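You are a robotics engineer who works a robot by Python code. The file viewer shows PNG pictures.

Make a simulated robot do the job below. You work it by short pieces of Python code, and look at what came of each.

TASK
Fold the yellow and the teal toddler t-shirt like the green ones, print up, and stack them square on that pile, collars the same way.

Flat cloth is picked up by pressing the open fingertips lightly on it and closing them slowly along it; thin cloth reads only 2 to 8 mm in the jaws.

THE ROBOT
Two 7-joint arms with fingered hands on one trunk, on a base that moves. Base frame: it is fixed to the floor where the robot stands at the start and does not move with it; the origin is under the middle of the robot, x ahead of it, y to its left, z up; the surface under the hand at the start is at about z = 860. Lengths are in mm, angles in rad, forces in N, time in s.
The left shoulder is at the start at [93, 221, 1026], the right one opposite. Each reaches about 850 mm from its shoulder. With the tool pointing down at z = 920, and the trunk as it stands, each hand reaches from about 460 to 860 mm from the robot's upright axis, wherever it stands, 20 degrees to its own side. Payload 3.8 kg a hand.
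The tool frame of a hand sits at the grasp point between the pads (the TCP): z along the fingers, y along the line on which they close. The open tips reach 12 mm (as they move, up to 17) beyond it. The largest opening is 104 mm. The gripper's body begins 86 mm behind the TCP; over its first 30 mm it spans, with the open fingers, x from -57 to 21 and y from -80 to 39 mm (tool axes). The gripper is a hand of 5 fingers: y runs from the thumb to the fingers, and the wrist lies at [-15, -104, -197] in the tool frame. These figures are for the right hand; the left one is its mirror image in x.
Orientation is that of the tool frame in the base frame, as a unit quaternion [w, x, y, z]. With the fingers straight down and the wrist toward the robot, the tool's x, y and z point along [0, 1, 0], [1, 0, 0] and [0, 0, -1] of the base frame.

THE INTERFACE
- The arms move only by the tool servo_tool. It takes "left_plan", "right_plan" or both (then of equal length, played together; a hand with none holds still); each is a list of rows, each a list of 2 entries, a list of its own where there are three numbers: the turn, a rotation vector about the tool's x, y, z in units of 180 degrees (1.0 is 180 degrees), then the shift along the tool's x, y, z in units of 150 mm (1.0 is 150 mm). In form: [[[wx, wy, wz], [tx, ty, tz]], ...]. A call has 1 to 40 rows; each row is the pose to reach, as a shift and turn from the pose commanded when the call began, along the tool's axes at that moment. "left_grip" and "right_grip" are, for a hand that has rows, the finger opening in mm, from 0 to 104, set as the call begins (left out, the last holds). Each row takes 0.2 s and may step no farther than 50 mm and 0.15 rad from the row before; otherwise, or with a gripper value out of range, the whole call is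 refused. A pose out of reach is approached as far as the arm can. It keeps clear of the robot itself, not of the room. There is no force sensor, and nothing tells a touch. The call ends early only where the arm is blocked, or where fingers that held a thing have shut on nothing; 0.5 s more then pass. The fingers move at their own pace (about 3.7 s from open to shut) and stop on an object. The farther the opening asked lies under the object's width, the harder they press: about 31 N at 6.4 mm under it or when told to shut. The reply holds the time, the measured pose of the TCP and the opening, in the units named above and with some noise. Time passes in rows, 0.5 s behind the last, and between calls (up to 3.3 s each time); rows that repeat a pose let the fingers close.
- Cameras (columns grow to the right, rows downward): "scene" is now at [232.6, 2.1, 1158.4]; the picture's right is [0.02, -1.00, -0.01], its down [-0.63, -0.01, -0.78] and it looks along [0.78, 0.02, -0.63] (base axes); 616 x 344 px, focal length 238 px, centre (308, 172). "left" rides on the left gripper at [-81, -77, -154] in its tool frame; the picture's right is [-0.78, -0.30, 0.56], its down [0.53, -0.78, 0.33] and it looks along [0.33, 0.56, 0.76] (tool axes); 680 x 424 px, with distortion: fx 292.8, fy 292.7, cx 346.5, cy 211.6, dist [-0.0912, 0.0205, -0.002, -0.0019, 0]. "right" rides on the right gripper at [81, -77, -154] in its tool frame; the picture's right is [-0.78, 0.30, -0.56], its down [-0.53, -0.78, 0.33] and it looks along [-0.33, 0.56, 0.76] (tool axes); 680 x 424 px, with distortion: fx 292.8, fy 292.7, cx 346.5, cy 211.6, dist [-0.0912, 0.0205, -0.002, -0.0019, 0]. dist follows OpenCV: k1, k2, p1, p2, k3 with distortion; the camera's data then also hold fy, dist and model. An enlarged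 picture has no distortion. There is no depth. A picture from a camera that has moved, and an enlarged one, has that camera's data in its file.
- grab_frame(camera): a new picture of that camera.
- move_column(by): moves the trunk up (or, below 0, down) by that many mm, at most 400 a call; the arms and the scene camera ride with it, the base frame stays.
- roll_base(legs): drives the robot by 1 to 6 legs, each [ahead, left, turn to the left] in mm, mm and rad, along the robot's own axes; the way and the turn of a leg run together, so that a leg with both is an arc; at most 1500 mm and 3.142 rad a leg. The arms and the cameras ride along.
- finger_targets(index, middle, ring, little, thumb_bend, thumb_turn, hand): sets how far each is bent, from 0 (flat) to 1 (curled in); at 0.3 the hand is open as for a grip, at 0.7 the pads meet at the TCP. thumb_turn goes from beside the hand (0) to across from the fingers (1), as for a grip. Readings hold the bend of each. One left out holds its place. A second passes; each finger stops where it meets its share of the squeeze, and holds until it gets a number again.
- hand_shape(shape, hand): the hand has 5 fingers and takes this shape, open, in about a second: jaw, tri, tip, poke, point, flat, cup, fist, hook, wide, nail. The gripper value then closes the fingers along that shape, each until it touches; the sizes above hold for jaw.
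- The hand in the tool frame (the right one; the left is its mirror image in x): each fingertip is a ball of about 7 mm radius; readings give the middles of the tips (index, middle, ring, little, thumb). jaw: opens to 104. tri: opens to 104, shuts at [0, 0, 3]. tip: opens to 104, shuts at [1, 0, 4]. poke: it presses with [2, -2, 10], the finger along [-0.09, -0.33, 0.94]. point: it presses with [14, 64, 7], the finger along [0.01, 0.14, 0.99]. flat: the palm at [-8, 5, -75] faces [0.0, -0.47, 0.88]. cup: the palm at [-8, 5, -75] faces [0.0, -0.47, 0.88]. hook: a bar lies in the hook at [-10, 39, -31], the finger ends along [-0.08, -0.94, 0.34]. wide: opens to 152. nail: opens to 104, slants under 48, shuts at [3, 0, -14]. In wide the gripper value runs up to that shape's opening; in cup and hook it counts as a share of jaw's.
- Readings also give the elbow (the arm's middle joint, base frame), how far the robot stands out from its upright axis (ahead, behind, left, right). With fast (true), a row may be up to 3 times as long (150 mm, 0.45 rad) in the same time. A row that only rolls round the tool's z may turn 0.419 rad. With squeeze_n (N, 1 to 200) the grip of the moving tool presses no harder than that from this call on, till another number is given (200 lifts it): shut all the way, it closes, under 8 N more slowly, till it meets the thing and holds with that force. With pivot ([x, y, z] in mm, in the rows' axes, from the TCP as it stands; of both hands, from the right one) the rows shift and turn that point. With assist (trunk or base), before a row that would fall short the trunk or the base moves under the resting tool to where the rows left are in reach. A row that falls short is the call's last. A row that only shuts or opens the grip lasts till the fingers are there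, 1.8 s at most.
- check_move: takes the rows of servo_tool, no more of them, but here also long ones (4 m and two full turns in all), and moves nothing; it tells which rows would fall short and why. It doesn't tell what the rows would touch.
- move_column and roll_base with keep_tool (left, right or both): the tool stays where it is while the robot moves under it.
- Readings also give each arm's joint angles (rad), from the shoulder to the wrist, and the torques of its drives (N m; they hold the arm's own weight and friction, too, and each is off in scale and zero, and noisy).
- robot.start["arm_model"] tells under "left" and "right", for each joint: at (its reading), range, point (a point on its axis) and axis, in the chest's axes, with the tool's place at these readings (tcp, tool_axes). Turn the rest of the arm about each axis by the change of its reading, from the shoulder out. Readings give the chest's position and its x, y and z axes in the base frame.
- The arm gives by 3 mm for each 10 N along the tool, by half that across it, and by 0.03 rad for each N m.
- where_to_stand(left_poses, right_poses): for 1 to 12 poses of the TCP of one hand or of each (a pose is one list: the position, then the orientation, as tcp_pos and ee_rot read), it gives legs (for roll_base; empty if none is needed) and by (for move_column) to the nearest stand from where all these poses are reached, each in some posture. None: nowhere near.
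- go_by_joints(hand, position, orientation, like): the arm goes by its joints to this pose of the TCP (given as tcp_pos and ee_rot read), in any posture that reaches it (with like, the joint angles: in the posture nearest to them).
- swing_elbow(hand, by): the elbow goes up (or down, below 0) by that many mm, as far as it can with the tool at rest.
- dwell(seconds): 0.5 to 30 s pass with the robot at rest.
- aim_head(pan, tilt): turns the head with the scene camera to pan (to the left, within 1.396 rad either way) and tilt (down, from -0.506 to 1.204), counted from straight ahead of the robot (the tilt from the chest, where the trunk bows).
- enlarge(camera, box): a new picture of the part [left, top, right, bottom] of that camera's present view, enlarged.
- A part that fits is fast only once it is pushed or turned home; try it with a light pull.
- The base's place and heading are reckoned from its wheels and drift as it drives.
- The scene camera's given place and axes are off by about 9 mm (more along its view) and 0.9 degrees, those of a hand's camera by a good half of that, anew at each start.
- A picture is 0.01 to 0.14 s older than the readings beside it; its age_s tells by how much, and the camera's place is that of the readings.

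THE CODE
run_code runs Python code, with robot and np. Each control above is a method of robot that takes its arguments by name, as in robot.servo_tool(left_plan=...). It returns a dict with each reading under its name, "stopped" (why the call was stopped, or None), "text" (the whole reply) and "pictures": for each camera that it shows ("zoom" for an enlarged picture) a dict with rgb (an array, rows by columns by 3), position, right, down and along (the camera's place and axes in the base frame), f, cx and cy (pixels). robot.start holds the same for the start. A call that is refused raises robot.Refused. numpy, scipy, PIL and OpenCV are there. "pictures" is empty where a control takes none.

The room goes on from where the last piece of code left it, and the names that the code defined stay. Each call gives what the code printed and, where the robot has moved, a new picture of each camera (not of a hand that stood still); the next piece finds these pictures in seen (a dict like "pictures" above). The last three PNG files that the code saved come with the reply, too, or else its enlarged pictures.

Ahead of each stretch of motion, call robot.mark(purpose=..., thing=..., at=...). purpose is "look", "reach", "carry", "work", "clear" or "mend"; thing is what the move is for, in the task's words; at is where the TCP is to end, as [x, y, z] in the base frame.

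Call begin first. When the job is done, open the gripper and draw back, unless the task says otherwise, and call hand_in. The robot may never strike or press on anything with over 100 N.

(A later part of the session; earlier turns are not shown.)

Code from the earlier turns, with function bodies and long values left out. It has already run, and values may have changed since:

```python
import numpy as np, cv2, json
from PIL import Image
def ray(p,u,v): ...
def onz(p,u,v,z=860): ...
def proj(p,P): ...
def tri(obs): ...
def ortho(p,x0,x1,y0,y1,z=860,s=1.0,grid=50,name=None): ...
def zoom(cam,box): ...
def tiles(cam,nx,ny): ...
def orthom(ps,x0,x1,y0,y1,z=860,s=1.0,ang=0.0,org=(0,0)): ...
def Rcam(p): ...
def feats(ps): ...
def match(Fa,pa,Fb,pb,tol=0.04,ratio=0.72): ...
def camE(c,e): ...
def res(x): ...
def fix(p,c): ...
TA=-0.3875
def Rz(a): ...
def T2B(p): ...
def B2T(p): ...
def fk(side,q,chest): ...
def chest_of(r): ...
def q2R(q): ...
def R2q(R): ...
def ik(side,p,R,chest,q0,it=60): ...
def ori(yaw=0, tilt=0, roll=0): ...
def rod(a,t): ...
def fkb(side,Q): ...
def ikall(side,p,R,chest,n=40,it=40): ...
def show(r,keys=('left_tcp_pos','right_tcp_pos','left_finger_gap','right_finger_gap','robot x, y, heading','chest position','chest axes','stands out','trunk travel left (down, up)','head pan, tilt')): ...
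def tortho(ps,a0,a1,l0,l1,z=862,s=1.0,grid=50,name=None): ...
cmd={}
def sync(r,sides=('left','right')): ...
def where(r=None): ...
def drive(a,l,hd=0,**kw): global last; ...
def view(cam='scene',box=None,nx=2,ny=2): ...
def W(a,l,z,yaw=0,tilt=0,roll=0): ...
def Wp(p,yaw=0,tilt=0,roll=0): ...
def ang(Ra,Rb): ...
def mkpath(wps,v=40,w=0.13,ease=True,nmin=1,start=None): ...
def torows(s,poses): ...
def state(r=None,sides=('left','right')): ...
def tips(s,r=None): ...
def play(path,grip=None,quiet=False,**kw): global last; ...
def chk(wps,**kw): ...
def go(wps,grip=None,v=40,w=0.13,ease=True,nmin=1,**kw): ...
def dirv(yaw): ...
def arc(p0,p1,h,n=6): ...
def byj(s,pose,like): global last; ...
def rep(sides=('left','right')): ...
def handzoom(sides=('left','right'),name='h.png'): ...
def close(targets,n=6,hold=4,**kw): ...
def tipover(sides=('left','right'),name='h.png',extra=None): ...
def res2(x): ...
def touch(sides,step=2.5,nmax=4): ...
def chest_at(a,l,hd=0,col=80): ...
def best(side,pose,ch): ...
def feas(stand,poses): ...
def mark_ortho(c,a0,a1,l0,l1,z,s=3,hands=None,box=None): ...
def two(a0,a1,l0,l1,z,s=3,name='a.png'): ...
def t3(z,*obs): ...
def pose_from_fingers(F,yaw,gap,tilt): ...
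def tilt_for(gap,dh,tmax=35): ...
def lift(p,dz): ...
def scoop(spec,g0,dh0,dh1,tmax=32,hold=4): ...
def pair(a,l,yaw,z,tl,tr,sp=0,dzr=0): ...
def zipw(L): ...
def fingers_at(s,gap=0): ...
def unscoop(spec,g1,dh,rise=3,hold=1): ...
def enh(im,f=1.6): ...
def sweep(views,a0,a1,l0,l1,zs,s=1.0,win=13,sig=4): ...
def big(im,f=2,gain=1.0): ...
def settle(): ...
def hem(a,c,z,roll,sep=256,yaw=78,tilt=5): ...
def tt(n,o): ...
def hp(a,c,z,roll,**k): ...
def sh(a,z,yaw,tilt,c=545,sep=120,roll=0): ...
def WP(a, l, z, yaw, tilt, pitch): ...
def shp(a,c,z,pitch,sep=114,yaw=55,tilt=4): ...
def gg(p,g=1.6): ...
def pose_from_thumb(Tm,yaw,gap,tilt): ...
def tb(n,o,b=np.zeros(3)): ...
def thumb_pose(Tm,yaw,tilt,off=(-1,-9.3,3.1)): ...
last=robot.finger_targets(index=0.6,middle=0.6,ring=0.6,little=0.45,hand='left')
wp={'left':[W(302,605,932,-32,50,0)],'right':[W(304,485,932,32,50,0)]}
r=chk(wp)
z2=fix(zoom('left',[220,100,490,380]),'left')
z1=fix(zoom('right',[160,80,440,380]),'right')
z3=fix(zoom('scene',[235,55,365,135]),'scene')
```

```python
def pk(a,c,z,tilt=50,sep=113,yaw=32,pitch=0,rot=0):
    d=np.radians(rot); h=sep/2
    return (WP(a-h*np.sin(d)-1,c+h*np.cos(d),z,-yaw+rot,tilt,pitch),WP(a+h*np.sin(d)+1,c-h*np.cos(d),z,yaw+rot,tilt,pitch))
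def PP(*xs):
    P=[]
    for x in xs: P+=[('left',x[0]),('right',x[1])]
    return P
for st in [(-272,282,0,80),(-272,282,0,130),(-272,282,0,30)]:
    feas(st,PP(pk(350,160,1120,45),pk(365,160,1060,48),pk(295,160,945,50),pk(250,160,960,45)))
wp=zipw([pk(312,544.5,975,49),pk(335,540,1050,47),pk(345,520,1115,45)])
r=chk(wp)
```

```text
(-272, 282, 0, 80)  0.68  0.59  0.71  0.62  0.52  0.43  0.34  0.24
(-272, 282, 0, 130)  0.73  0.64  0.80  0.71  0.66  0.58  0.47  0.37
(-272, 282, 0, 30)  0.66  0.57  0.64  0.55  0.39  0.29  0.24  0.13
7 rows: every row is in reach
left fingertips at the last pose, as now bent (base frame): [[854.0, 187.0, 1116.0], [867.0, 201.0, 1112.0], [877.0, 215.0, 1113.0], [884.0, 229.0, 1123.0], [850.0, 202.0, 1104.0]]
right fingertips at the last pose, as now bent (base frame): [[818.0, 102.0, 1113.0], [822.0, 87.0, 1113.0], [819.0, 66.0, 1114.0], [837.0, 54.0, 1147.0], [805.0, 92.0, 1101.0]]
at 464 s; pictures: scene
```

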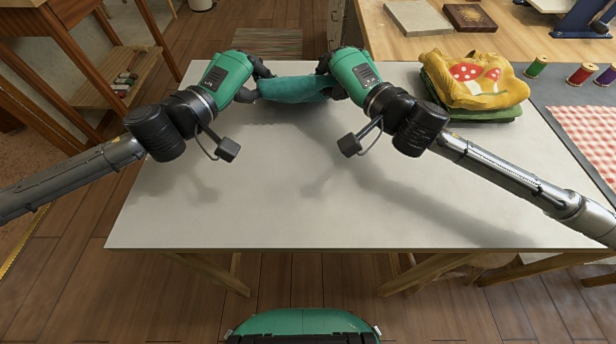

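```python
wp=zipw([pk(310,544,970,49),pk(330,530,1030,47),pk(342,505,1070,45)])
r=chk(wp)
if 'every row' in r['text']:
    go(wp,v=22,w=0.08)
    keep={s:cmd[s] for s in cmd}
    last=robot.move_column(by=50); sync(last); state()
rep()
```

```text
6 rows: every row is in reach
left fingertips at the last pose, as now bent (base frame): [[845.0, 174.0, 1071.0], [859.0, 188.0, 1067.0], [868.0, 202.0, 1068.0], [876.0, 216.0, 1078.0], [841.0, 189.0, 1059.0]]
right fingertips at the last pose, as now bent (base frame): [[810.0, 89.0, 1068.0], [814.0, 74.0, 1068.0], [810.0, 54.0, 1069.0], [828.0, 41.0, 1102.0], [797.0, 80.0, 1056.0]]
left at [ 341.1  560.5 1068.6] err [ 0.1 -1.  -1.4] rot 0.004 gap 0.0 q [ 1.49  0.88 -1.23  2.    0.45 -0.62  1.01] elbow [  -7.  959. 1074.]
right at [ 342.2  449.9 1067.9] err [-0.8  1.4 -2.1] rot 0.006 gap 0.0 q [ 1.41  1.01 -1.14  2.02  0.6  -0.52  0.86] elbow [ -40.   77. 1071.]
left at [ 342.5  560.9 1116.9] err [0. 0. 0.] rot 0.0 gap 0.0 q [ 1.04  0.66 -0.77  1.93  0.56 -0.74  0.55] elbow [ -22.  915. 1043.]
right at [ 343.2  448.6 1116.2] err [0. 0. 0.] rot 0.0 gap 0.0 q [ 1.02  0.82 -0.74  1.95  0.72 -0.64  0.48] elbow [ -49.  110. 1058.]
left [0.67, 0.71, 0.72, 0.72, 0.68, 1.0] [13.96, 3.05, 8.61, 2.24, -0.8, 0.45, -0.03]
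[[346.5, 549.7, 1119.1], [353.1, 568.6, 1114.1], [337.7, 561.9, 1107.8]]
right [0.68, 0.69, 0.71, 0.49, 0.68, 1.0] [12.67, 6.42, 12.39, 3.88, -0.83, 0.72, -0.24]
[[345.0, 458.4, 1116.4], [354.1, 445.9, 1116.1], [336.6, 444.4, 1103.4]]
at 468 s; pictures: scene, right, left
```

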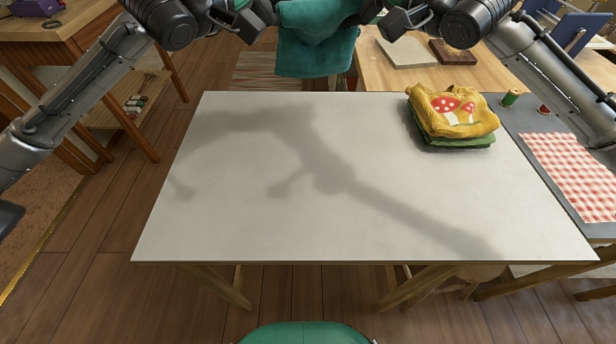

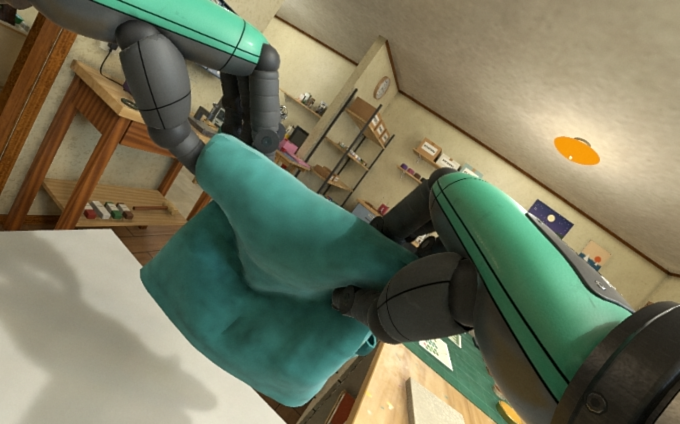

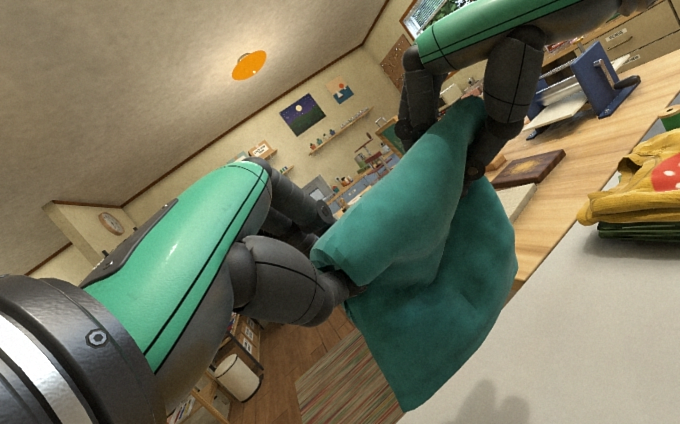

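```python
S=fix(robot.grab_frame(camera='scene')['pictures']['scene'],'scene'); Rr=fix(robot.grab_frame(camera='right')['pictures']['right'],'right'); L=fix(robot.grab_frame(camera='left')['pictures']['left'],'left')
tt('hem L',[(Rr,140,270),(L,405,411),(S,274,73)]); tt('hem L',[(Rr,140,270),(L,405,411)])
tt('hem R',[(Rr,298,407),(L,517,272),(S,348,71)]); tt('hem R',[(Rr,298,407),(S,348,71)])
V=view(box=[385,70,520,165]); tortho(V,200,500,20,300,z=898,s=2.6,name='t.png')
a=zoom('scene',[385,70,520,165]); Image.fromarray(a['rgb']).save('s.png')
```

```text
hem L [ 340.  590. 1007.] [6.0, 4.2, 6.0]
hem L [348. 595. 996.] [2.6, 2.6]
hem R [392. 420. 979.] [5.4, 5.8, 8.4]
hem R [ 357.  424. 1006.] [4.3, 4.3]
at 469 s; pictures: t.png, s.png
```

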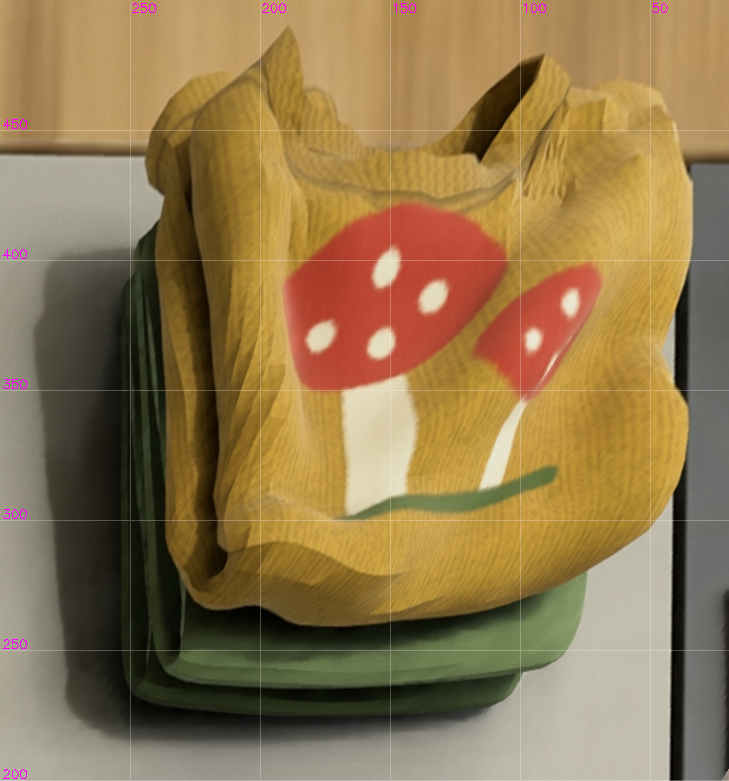

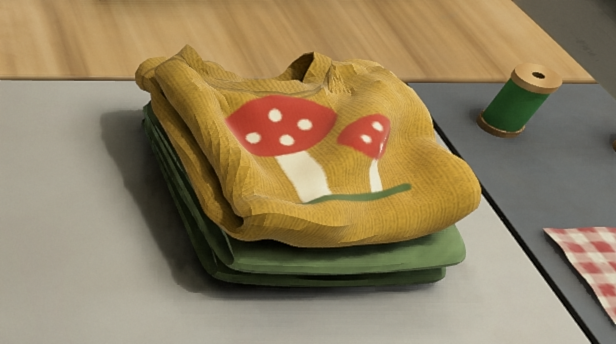

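```python
drive(-273,285)
state()
V=view(box=[270,70,470,190]); tortho(V,200,500,20,300,z=898,s=2.6,name='t.png')
```

```text
stand [-268.4  290.8   -0. ] None
left at [ 342.3  324.1 1118. ] err [0. 0. 0.] rot 0.0 gap 0.0 q [ 1.04  0.66 -0.77  1.93  0.56 -0.74  0.55] elbow [ -21.  676. 1043.]
right at [ 343.   211.9 1117.4] err [0. 0. 0.] rot 0.0 gap 0.0 q [ 1.02  0.82 -0.74  1.95  0.72 -0.64  0.48] elbow [ -47. -129. 1058.]
at 471 s; pictures: scene, right, left, t.png
```

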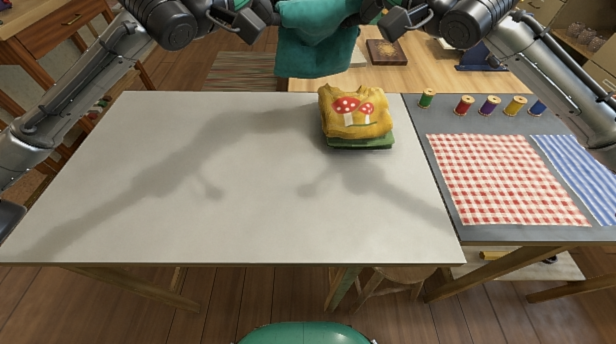

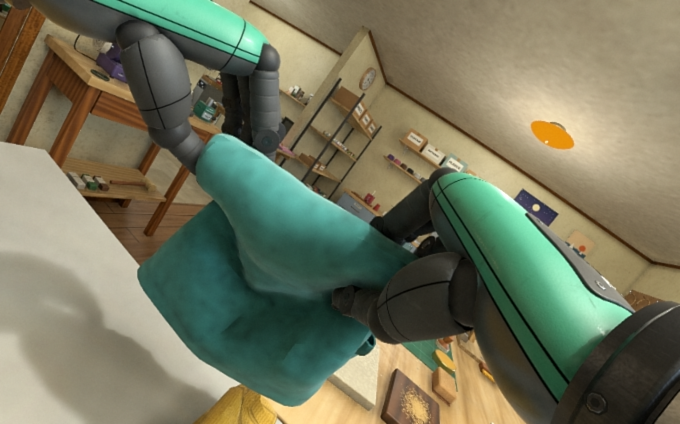

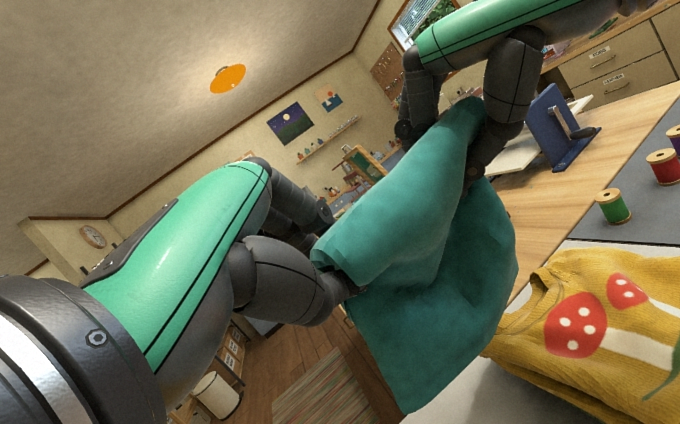

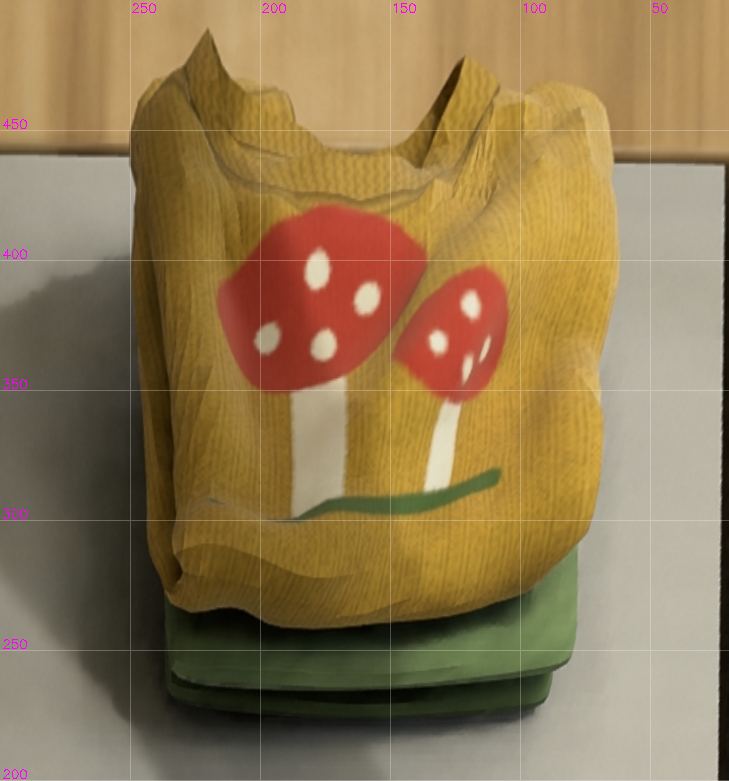

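```python
wp=zipw([pk(378,200,1112,46),pk(402,157,1085,48)])
full=zipw([pk(378,200,1112,46),pk(402,157,1085,48),pk(398,157,1045,50),pk(345,157,988,52),pk(298,157,950,52)])
r=chk(full)
if 'every row' in r['text']: go(wp,v=22,w=0.08)
z1=fix(zoom('right',[100,150,420,424]),'right'); z2=fix(zoom('left',[300,130,620,424]),'left'); z3=fix(zoom('scene',[290,10,430,160]),'scene')
Image.fromarray(gg(z1,1.5)).save('r.png'); Image.fromarray(gg(z2,1.7)).save('l.png'); Image.fromarray(gg(z3,1.5)).save('s.png')
```

```text
10 rows: every row is in reach
left fingertips at the last pose, as now bent (base frame): [[672.0, -132.0, 952.0], [685.0, -118.0, 948.0], [695.0, -105.0, 950.0], [702.0, -90.0, 959.0], [669.0, -119.0, 940.0]]
right fingertips at the last pose, as now bent (base frame): [[637.0, -218.0, 951.0], [641.0, -233.0, 951.0], [638.0, -253.0, 950.0], [651.0, -266.0, 985.0], [626.0, -227.0, 936.0]]
left at [ 401.3  210.2 1082.9] err [ 0.3 -3.3 -2.1] rot 0.005 gap 0.0 q [ 1.07  0.26 -0.85  1.54  0.26 -0.61  0.58] elbow [  18.  565. 1022.]
right at [ 402.9   97.9 1084.3] err [-0.1 -2.6 -0.7] rot 0.005 gap 0.0 q [ 1.07  0.99 -0.86  1.64  1.44 -0.28 -0.18] elbow [ -70. -160. 1085.]
at 473 s; pictures: scene, right, left, r.png, l.png, s.png
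```

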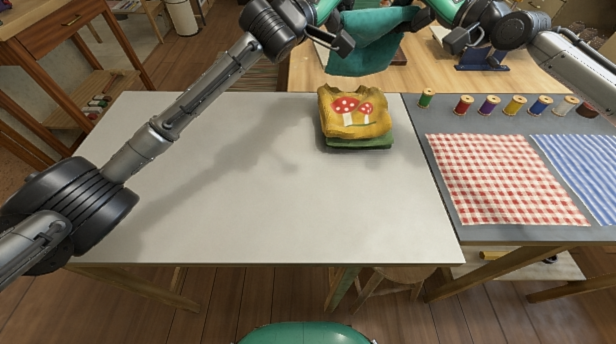

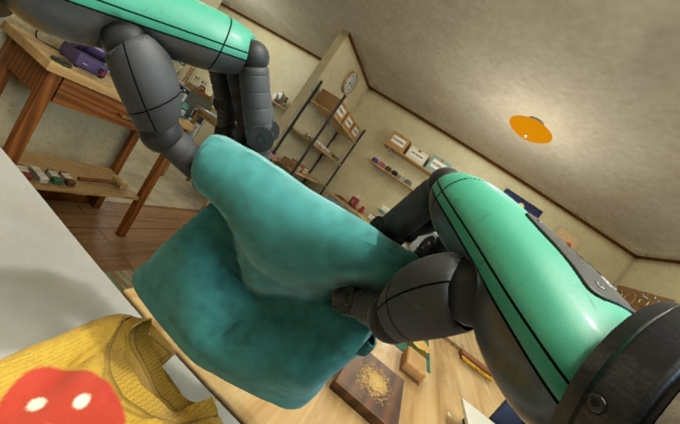

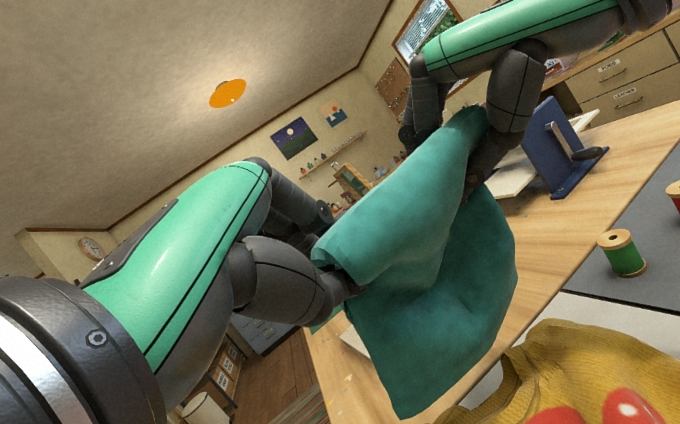

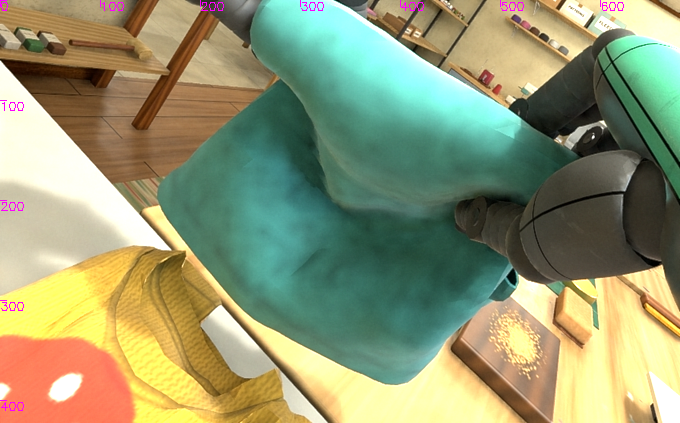

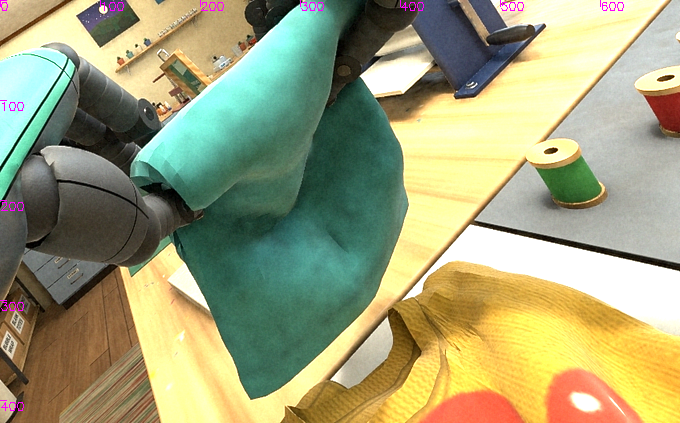

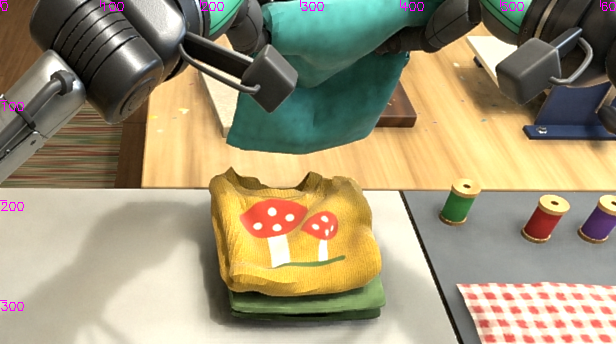

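```python
state()
tt('hem L',[(z1,159,195),(z2,251,398),(z3,227,146)]); tt('hem L r+s',[(z1,159,195),(z3,227,146)]); tt('hem L l+r',[(z1,159,195),(z2,251,398)])
tt('hem R',[(z1,400,385),(z2,408,203),(z3,377,125)]); tt('hem R r+s',[(z1,400,385),(z3,377,125)]); tt('hem R l+r',[(z1,400,385),(z2,408,203)])
tt('hem mid',[(z1,260,322),(z3,300,154)])
tt('yellow tip L',[(z1,185,251),(z2,286,406),(z3,231,167)]); tt('yellow tip L l+r',[(z1,185,251),(z2,286,406)])
tt('yellow tip R',[(z1,276,370),(z2,389,309),(z3,312,172)]); tt('yellow tip R l+r',[(z1,276,370),(z2,389,309)])
```

```text
left at [ 401.3  210.2 1082.9] err [ 0.3 -3.3 -2.1] rot 0.005 gap 0.0 q [ 1.07  0.26 -0.85  1.54  0.26 -0.61  0.58] elbow [  18.  565. 1022.]
right at [ 402.9   97.9 1084.3] err [-0.1 -2.6 -0.7] rot 0.005 gap 0.0 q [ 1.07  0.99 -0.86  1.64  1.44 -0.28 -0.18] elbow [ -70. -160. 1085.]
hem L [400. 239. 972.] [6.2, 7.1, 6.2]
hem L r+s [395. 234. 975.] [4.6, 4.6]
hem L l+r [413. 247. 957.] [3.3, 3.3]
hem R [438.  75. 964.] [7.4, 12.3, 15.7]
hem R r+s [400.  79. 993.] [7.2, 7.2]
hem R l+r [458.  71. 939.] [0.6, 0.6]
hem mid [406. 152. 958.] [6.5, 6.5]
yellow tip L [433. 229. 926.] [5.3, 6.9, 6.4]
yellow tip L l+r [448. 236. 907.] [1.5, 1.5]
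yellow tip R [433. 136. 918.] [6.1, 8.5, 8.8]
yellow tip R l+r [449. 137. 897.] [2.5, 2.5]
at 473 s; pictures: none, as the robot has not moved
```

```python
wp=zipw([pk(408,160,1055,48),pk(378,160,1030,50),pk(344,160,1003,51),pk(317,160,975,52),pk(304,160,960,52)])
r=chk(wp)
if 'every row' in r['text']: go(wp,v=15,w=0.08)
rep()
z1=fix(zoom('right',[100,100,440,424]),'right'); z2=fix(zoom('left',[280,90,600,424]),'left'); z3=fix(zoom('scene',[295,65,425,165]),'scene')
Image.fromarray(gg(z1,1.5)).save('r.png'); Image.fromarray(gg(z2,1.7)).save('l.png'); Image.fromarray(gg(z3,1.5)).save('s.png')
```

```text
6 rows: every row is in reach
left fingertips at the last pose, as now bent (base frame): [[679.0, -132.0, 963.0], [692.0, -118.0, 958.0], [702.0, -104.0, 960.0], [708.0, -89.0, 969.0], [675.0, -119.0, 950.0]]
right fingertips at the last pose, as now bent (base frame): [[644.0, -217.0, 961.0], [648.0, -232.0, 961.0], [645.0, -253.0, 960.0], [658.0, -266.0, 995.0], [633.0, -226.0, 946.0]]
left at [302.8 213.7 958.5] err [-0.2 -2.8 -1.5] rot 0.005 gap 0.0 q [ 0.52  0.28 -0.77  1.82 -0.22 -0.46  0.68] elbow [-95. 574. 918.]
right at [305.1 101.2 959.3] err [ 0.1 -2.3 -0.7] rot 0.006 gap 0.0 q [ 0.43  1.11 -0.62  1.91  1.25  0.08 -0.18] elbow [-161. -184. 1042.]
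left [0.66, 0.71, 0.72, 0.72, 0.68, 1.0] [10.87, 0.27, 5.79, 6.63, -0.62, 0.61, -0.05]
[[306.6, 203.7, 961.2], [313.6, 221.2, 956.3], [299.0, 214.1, 948.9]]
right [0.68, 0.69, 0.71, 0.49, 0.68, 1.0] [9.4, 13.16, 12.29, 3.85, 0.07, 1.17, -0.22]
[[306.8, 111.0, 960.4], [315.9, 98.6, 960.2], [299.9, 98.0, 945.6]]
at 478 s; pictures: scene, right, left, r.png, l.png, s.png
```

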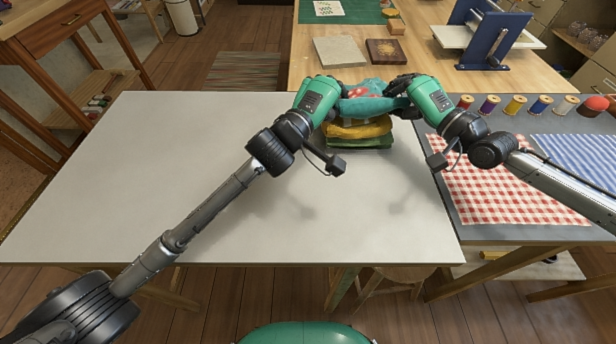

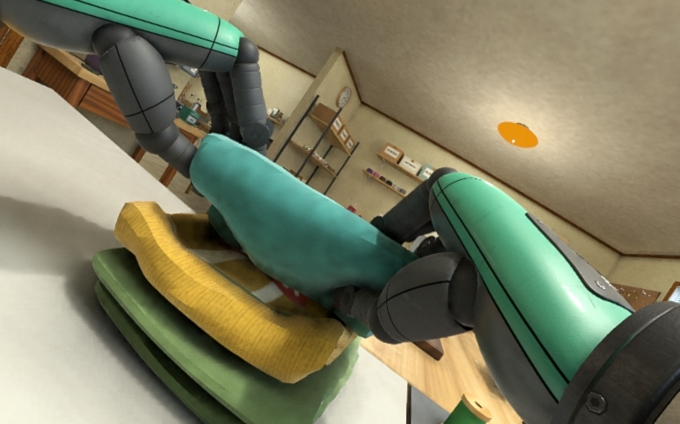

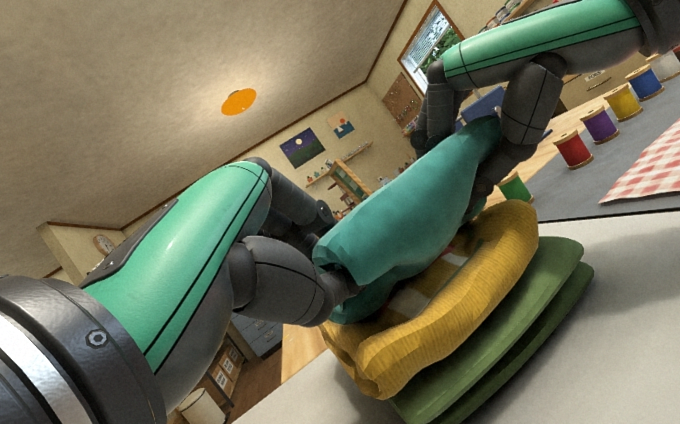

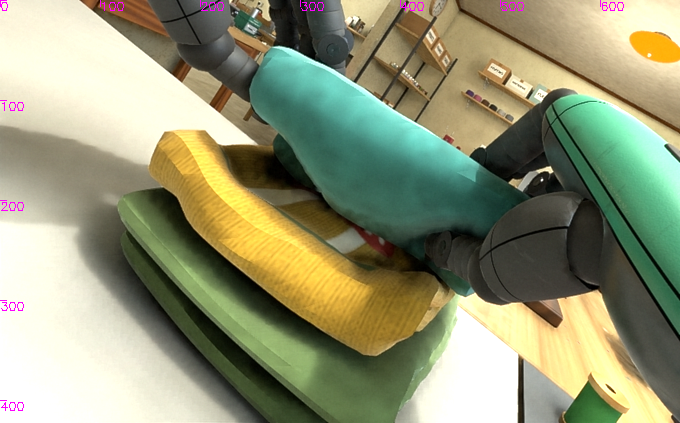

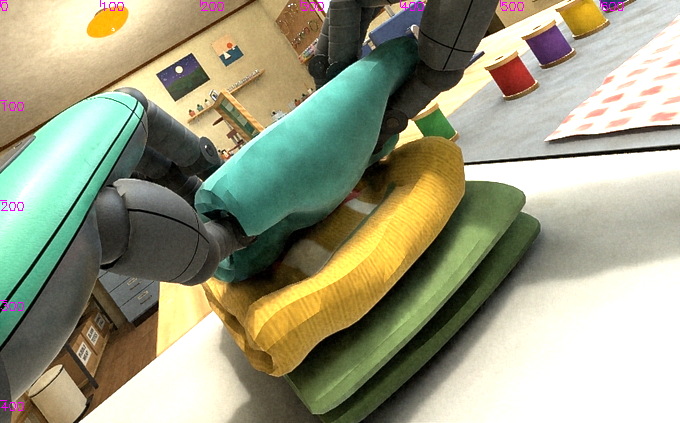

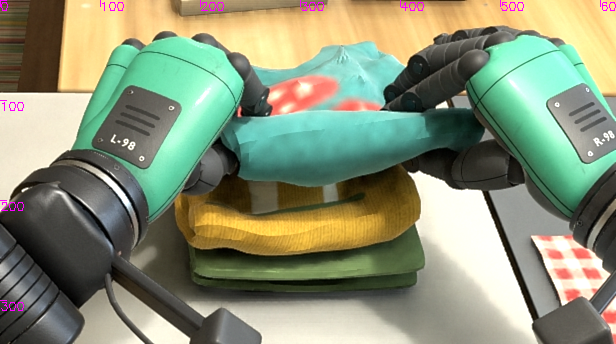

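```python
state()
tt('teal L corner',[(z1,255,85),(z2,200,195),(z3,225,130)])
tt('teal L corner low',[(z1,272,125),(z2,255,235),(z3,242,178)])
tt('teal R corner',[(z2,412,42),(z3,480,118)])
tt('yellow L corner',[(z1,152,160),(z2,265,350),(z3,192,235)])
tt('yellow R corner',[(z1,372,352),(z2,463,180),(z3,410,232)])
tt('green L corner',[(z1,120,205),(z2,318,410),(z3,193,275)])
tt('green R corner',[(z2,524,195),(z3,424,267)])
V=view(box=[295,60,425,165]); 
Image.fromarray(np.hstack([tortho(V,200,500,30,290,z=945,s=2.4),tortho(V,200,500,30,290,z=890,s=2.4)])).save('t.png')
```

```text
left at [302.8 213.7 958.5] err [-0.2 -2.8 -1.5] rot 0.005 gap 0.0 q [ 0.52  0.28 -0.77  1.82 -0.22 -0.46  0.68] elbow [-95. 574. 918.]
right at [305.1 101.2 959.3] err [ 0.1 -2.3 -0.7] rot 0.006 gap 0.0 q [ 0.43  1.11 -0.62  1.91  1.25  0.08 -0.18] elbow [-161. -184. 1042.]
teal L corner [278. 222. 974.] [13.6, 6.7, 8.2]
teal L corner low [279. 209. 947.] [1.4, 4.9, 4.3]
teal R corner [296.  57. 977.] [1.8, 1.8]
yellow L corner [262. 238. 907.] [5.8, 4.3, 5.0]
yellow R corner [279.  90. 895.] [4.8, 4.0, 8.1]
green L corner [255. 235. 879.] [1.7, 3.2, 3.4]
green R corner [286.  60. 856.] [0.2, 0.2]
at 483 s; pictures: t.png
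```

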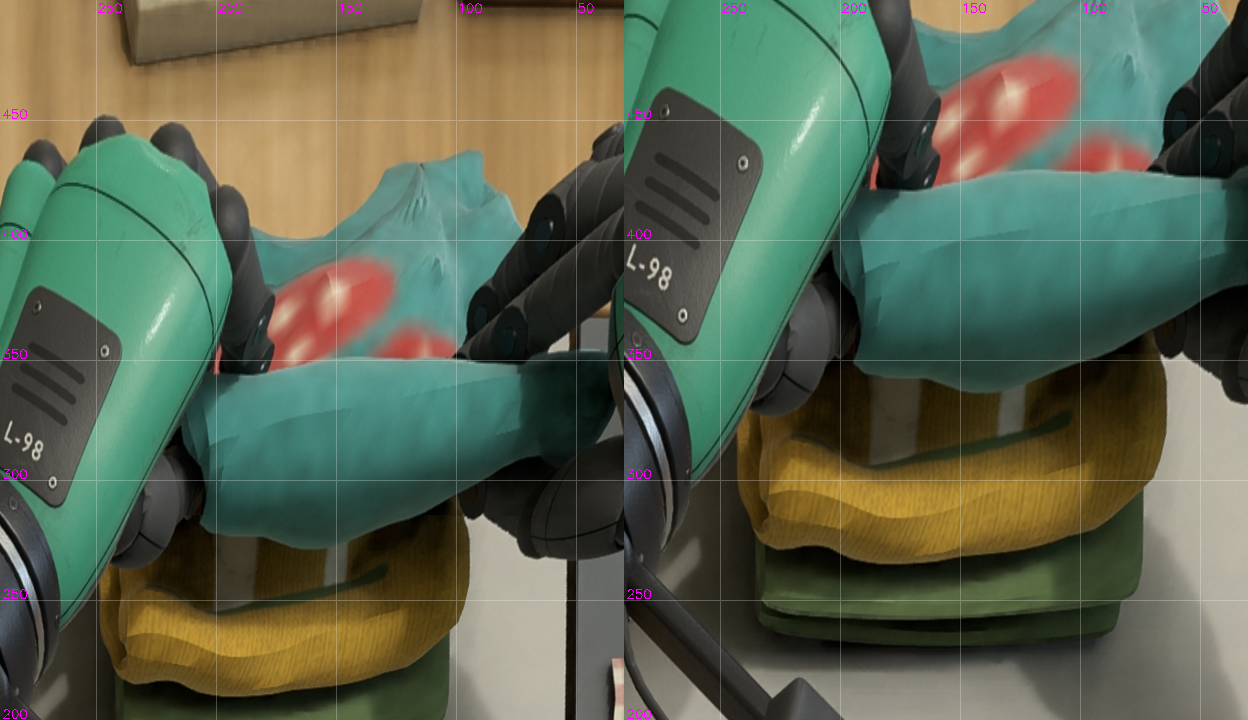

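```python
wp=zipw([pk(299,170,957,52,rot=-2),pk(295,176,948,52,rot=-3)])
r=chk(wp)
if 'every row' in r['text']: go(wp,v=6,w=0.04)
rep()
z1=fix(zoom('right',[100,100,440,424]),'right'); z2=fix(zoom('left',[280,90,600,424]),'left'); z3=fix(zoom('scene',[295,65,425,165]),'scene')
Image.fromarray(gg(z1,1.5)).save('r.png'); Image.fromarray(gg(z2,1.7)).save('l.png'); Image.fromarray(gg(z3,1.5)).save('s.png')
```

```text
3 rows: every row is in reach
left fingertips at the last pose, as now bent (base frame): [[678.0, -115.0, 951.0], [692.0, -101.0, 946.0], [703.0, -88.0, 948.0], [710.0, -74.0, 957.0], [676.0, -101.0, 938.0]]
right fingertips at the last pose, as now bent (base frame): [[639.0, -198.0, 949.0], [643.0, -213.0, 949.0], [638.0, -234.0, 948.0], [651.0, -247.0, 983.0], [628.0, -207.0, 934.0]]
left at [296.7 229.  947.1] err [-0.3 -3.4 -0.9] rot 0.006 gap 0.0 q [ 0.52  0.38 -0.78  1.83 -0.16 -0.37  0.69] elbow [-100.  600.  924.]
right at [292.2 117.3 946.6] err [-0.8 -2.3 -1.4] rot 0.005 gap 0.0 q [ 0.14  0.79 -0.26  1.98  1.05 -0.16 -0.26] elbow [-194. -131.  963.]
left [0.66, 0.71, 0.72, 0.72, 0.69, 1.0] [10.86, 1.54, 6.7, 5.75, -0.38, 0.51, -0.11]
[[299.9, 218.8, 949.8], [307.9, 235.9, 945.0], [292.5, 228.9, 937.8]]
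right [0.68, 0.69, 0.71, 0.49, 0.68, 1.0] [8.05, 9.53, 10.44, 6.81, -0.25, 1.15, -0.09]
[[294.4, 127.0, 947.6], [302.9, 114.1, 947.4], [288.3, 113.8, 933.5]]
at 486 s; pictures: scene, right, left, r.png, l.png, s.png
```

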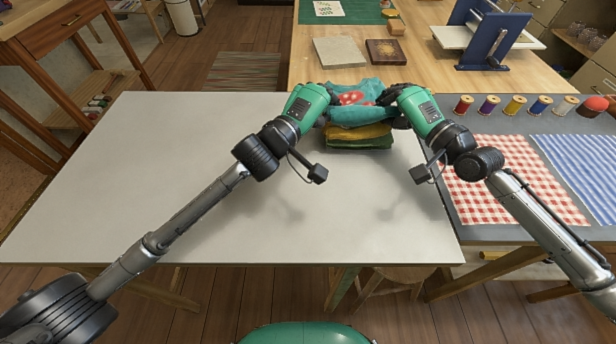

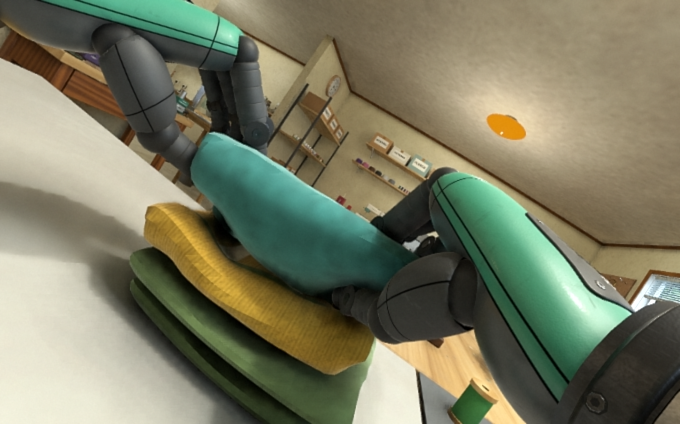

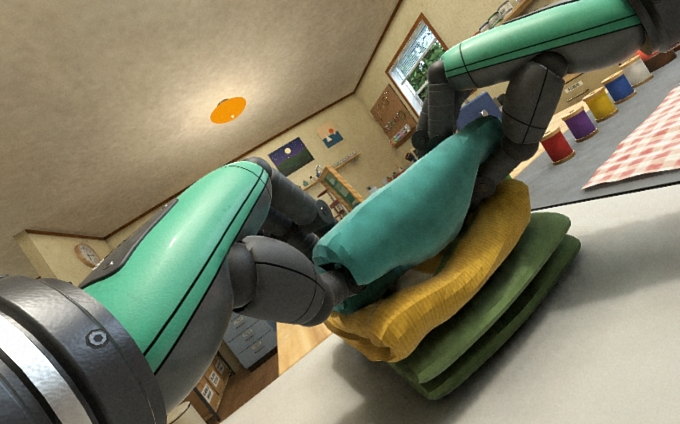

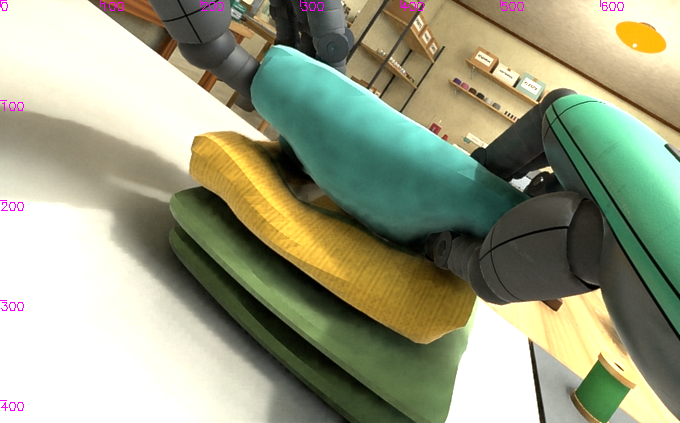

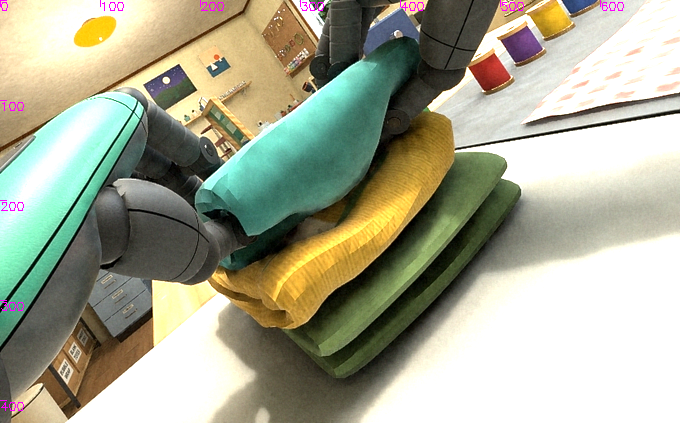

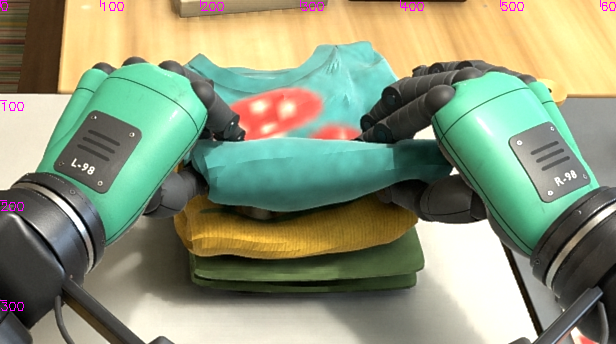

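```python
robot.mark(purpose='clear',thing='folded teal t-shirt',at=list(T2B([255,40,975])))
path={}
n=9
for s in ('left','right'):
    p,R=cmd[s]
    path[s]=[(p+R@np.array([0,1,0])*(20*min(1,(i+1)/n)-3*min(1,(i+1)/3)),R) for i in range(n+1)]
play(path,grip=44)
def sh3(s,d): return (cmd[s][0]+Rz(TA)@np.array(d,float),cmd[s][1])
wp={'left':[sh3('left',[-8,22,1]),sh3('left',[-20,48,3]),sh3('left',[-45,85,25])],'right':[sh3('right',[-8,-30,3]),sh3('right',[-20,-62,5]),sh3('right',[-45,-95,25])]}
r=chk(wp)
if 'every row' in r['text']: go(wp,v=14)
rep()
z1=fix(zoom('right',[100,100,440,424]),'right'); z2=fix(zoom('left',[280,90,600,424]),'left'); z3=fix(zoom('scene',[295,65,425,165]),'scene')
Image.fromarray(gg(z1,1.5)).save('r.png'); Image.fromarray(gg(z2,1.7)).save('l.png'); Image.fromarray(gg(z3,1.5)).save('s.png')
```

```text
left at [305.4 223.8 960.8] err [-0.2 -2.6 -0.6] rot 0.003 gap 44.5 q [ 0.57  0.36 -0.79  1.82 -0.12 -0.4   0.68] elbow [-86. 597. 931.]
right at [301.9 122.9 961.1] err [-0.3 -1.8 -0.3] rot 0.008 gap 45.5 q [ 0.19  0.75 -0.25  1.97  1.02 -0.22 -0.25] elbow [-183. -123.  957.]
5 rows: every row is in reach
left fingertips at the last pose, as now bent (base frame): [[682.0, -38.0, 1007.0], [696.0, -28.0, 1007.0], [709.0, -17.0, 1010.0], [717.0, -2.0, 1019.0], [667.0, -3.0, 961.0]]
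right fingertips at the last pose, as now bent (base frame): [[587.0, -267.0, 1007.0], [589.0, -284.0, 1007.0], [588.0, -301.0, 1010.0], [580.0, -318.0, 1018.0], [550.0, -278.0, 960.0]]
left at [260.2 309.1 986.6] err [-0.4 -2.3  0.2] rot 0.002 gap 44.2 q [ 0.45  0.69 -0.68  2.12  0.01 -0.41  0.73] elbow [-129.  683.  956.]
right at [257.3  27.6 986.2] err [ 0.1 -2.1 -0.2] rot 0.004 gap 45.5 q [-0.02  1.54 -0.3   2.05  1.39  0.36 -0.05] elbow [-203. -220. 1153.]
left [0.53, 0.53, 0.53, 0.53, 0.52, 1.0] [9.52, 2.83, 5.33, 5.33, -0.25, 0.85, 0.0]
[[273.7, 292.3, 1006.7], [283.8, 305.8, 1006.6], [247.6, 318.6, 961.3]]
right [0.53, 0.53, 0.53, 0.53, 0.52, 1.0] [7.93, 13.44, 10.9, 3.17, 0.1, 1.21, -0.01]
[[273.6, 42.9, 1007.3], [281.4, 28.5, 1007.3], [243.5, 20.0, 961.1]]
at 491 s; pictures: scene, right, left, r.png, l.png, s.png
```

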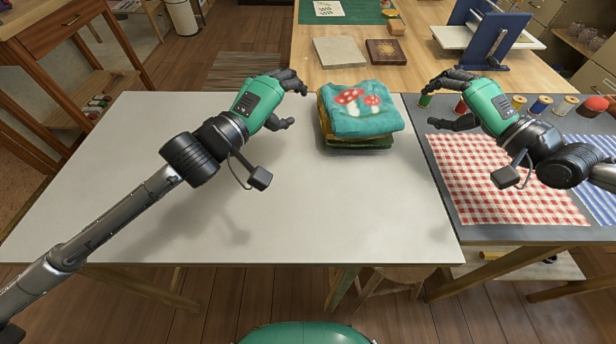

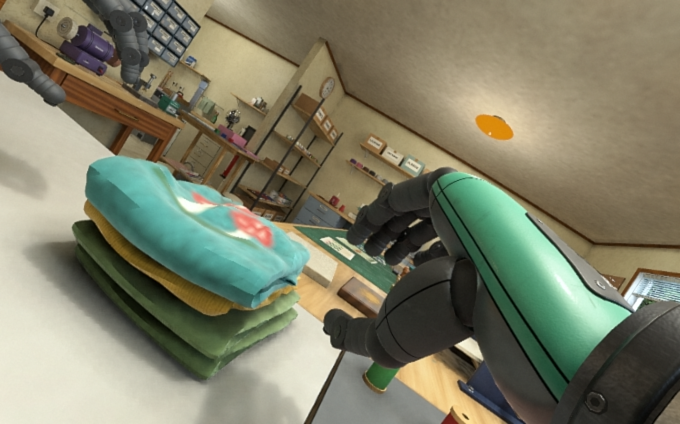

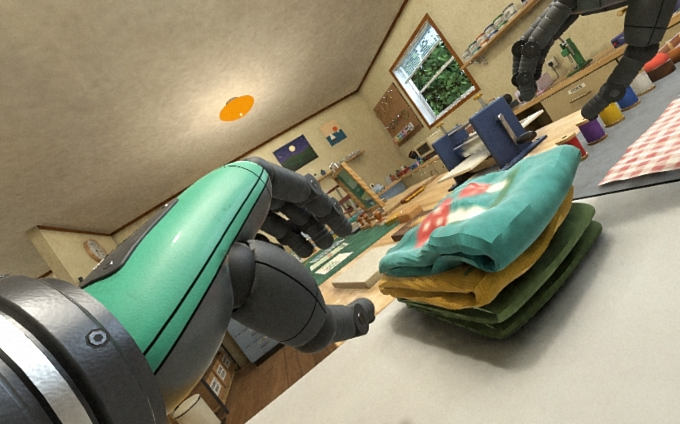

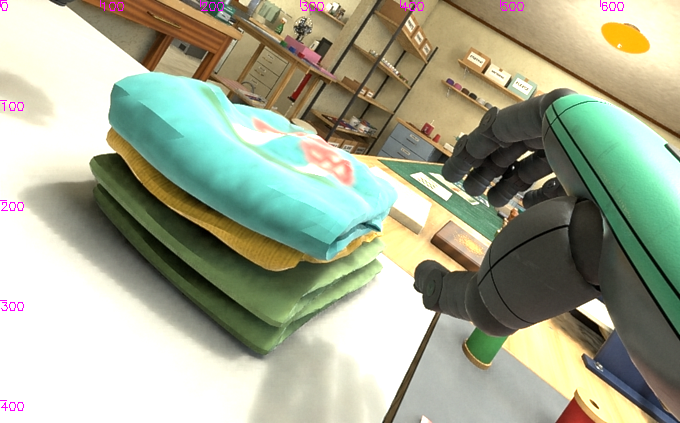

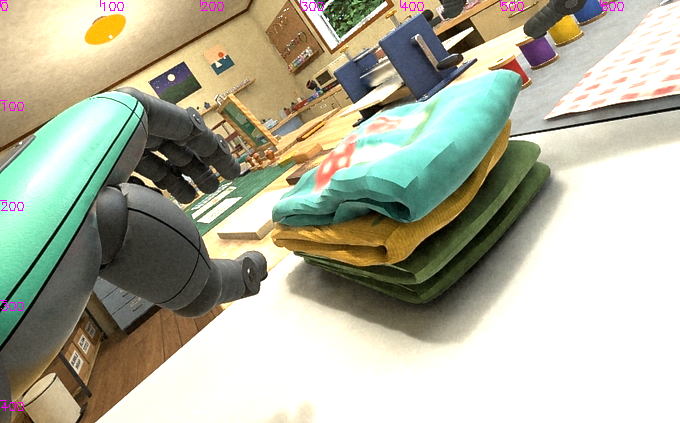

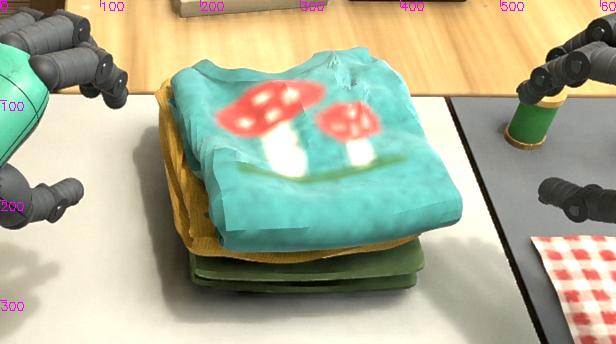

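```python
z1=fix(zoom('right',[60,140,320,390]),'right'); z2=fix(zoom('left',[370,135,610,345]),'left'); z3=fix(zoom('scene',[305,72,415,160]),'scene')
Image.fromarray(gg(z1,1.3)).save('r.png'); Image.fromarray(gg(z2,1.5)).save('l.png'); Image.fromarray(gg(z3,1.3)).save('s.png')
```

```text
at 491 s; pictures: r.png, l.png, s.png
```

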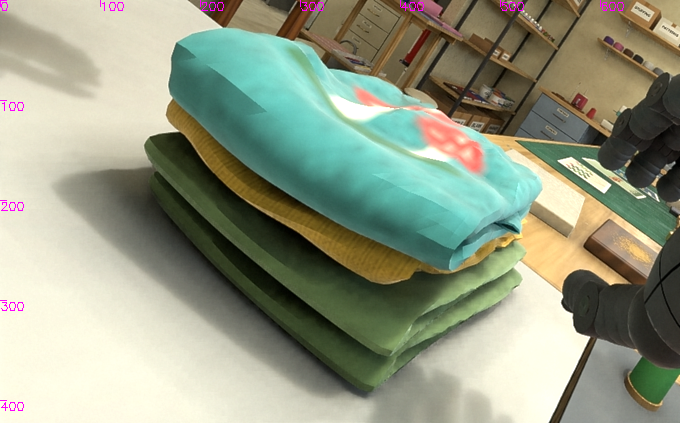

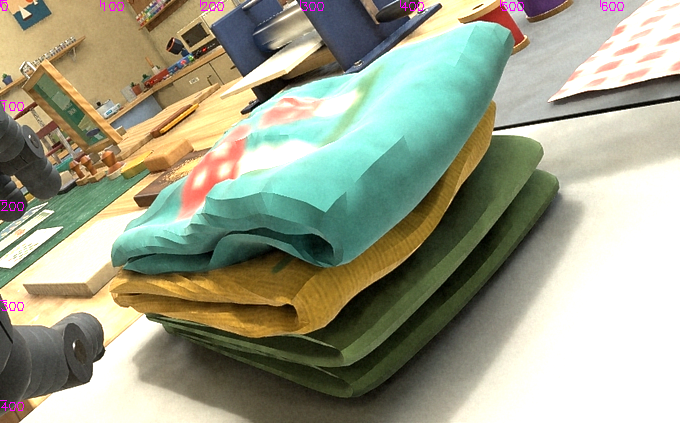

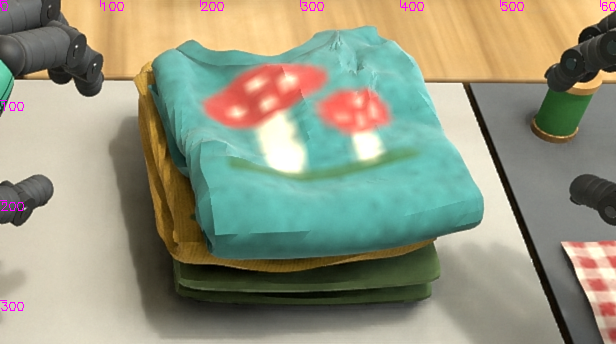

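```python
tt('green near L',[(z1,146,147),(z2,345,358),(z3,176,272)])
tt('green near R',[(z1,393,350),(z2,541,155),(z3,438,275)])
tt('green2 near L',[(z1,152,185),(z2,352,390),(z3,177,292)])
tt('green2 near R',[(z1,370,388),(z2,558,187),(z3,430,293)])
tt('green far L',[(z2,148,316),(z3,162,135)])
tt('yellow near L',[(z1,167,112),(z2,303,320),(z3,175,253)])
tt('yellow near R',[(z1,400,280),(z2,493,115),(z3,432,245)])
tt('yellow far L',[(z2,112,290),(z3,136,78)])
tt('teal near L',[(z1,171,68),(z2,338,245),(z3,211,242)])
tt('teal near R',[(z1,455,257),(z2,511,40),(z3,482,210)])
tt('teal far L',[(z2,113,248),(z3,154,55)])
tt('teal far R',[(z1,540,183),(z3,415,60)])
tt('teal stem1',[(z1,338,105),(z2,328,160),(z3,290,170)])
tt('teal stem2',[(z1,430,158),(z3,371,158)])
tt('teal small cap',[(z1,452,140),(z2,295,107),(z3,353,110)])
V=view(box=[295,60,425,165]); 
Image.fromarray(np.hstack([tortho(V,200,500,30,290,z=940,s=2.4),tortho(V,200,500,30,290,z=888,s=2.4)])).save('t.png')
```

```text
green near L [259. 236. 881.] [5.6, 2.0, 6.8]
green near R [272.  74. 870.] [3.2, 4.0, 6.0]
green2 near L [270. 234. 857.] [4.4, 3.4, 4.5]
green2 near R [275.  73. 849.] [3.9, 3.7, 6.9]
green far L [419. 243. 875.] [11.2, 11.2]
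yellow near L [260. 239. 900.] [5.0, 3.5, 4.9]
yellow near R [267.  88. 902.] [3.3, 4.0, 6.2]
yellow far L [441. 255. 901.] [3.3, 3.3]
teal near L [237. 223. 930.] [3.5, 3.7, 6.2]
teal near R [258.  70. 932.] [3.6, 4.5, 6.7]
teal far L [424. 243. 929.] [1.4, 1.4]
teal far R [376.  84. 955.] [0.9, 0.9]
teal stem1 [279. 176. 943.] [3.7, 7.4, 6.3]
teal stem2 [291. 125. 949.] [0.3, 0.3]
teal small cap [328. 134. 953.] [2.3, 3.2, 3.9]
at 491 s; pictures: t.png
```

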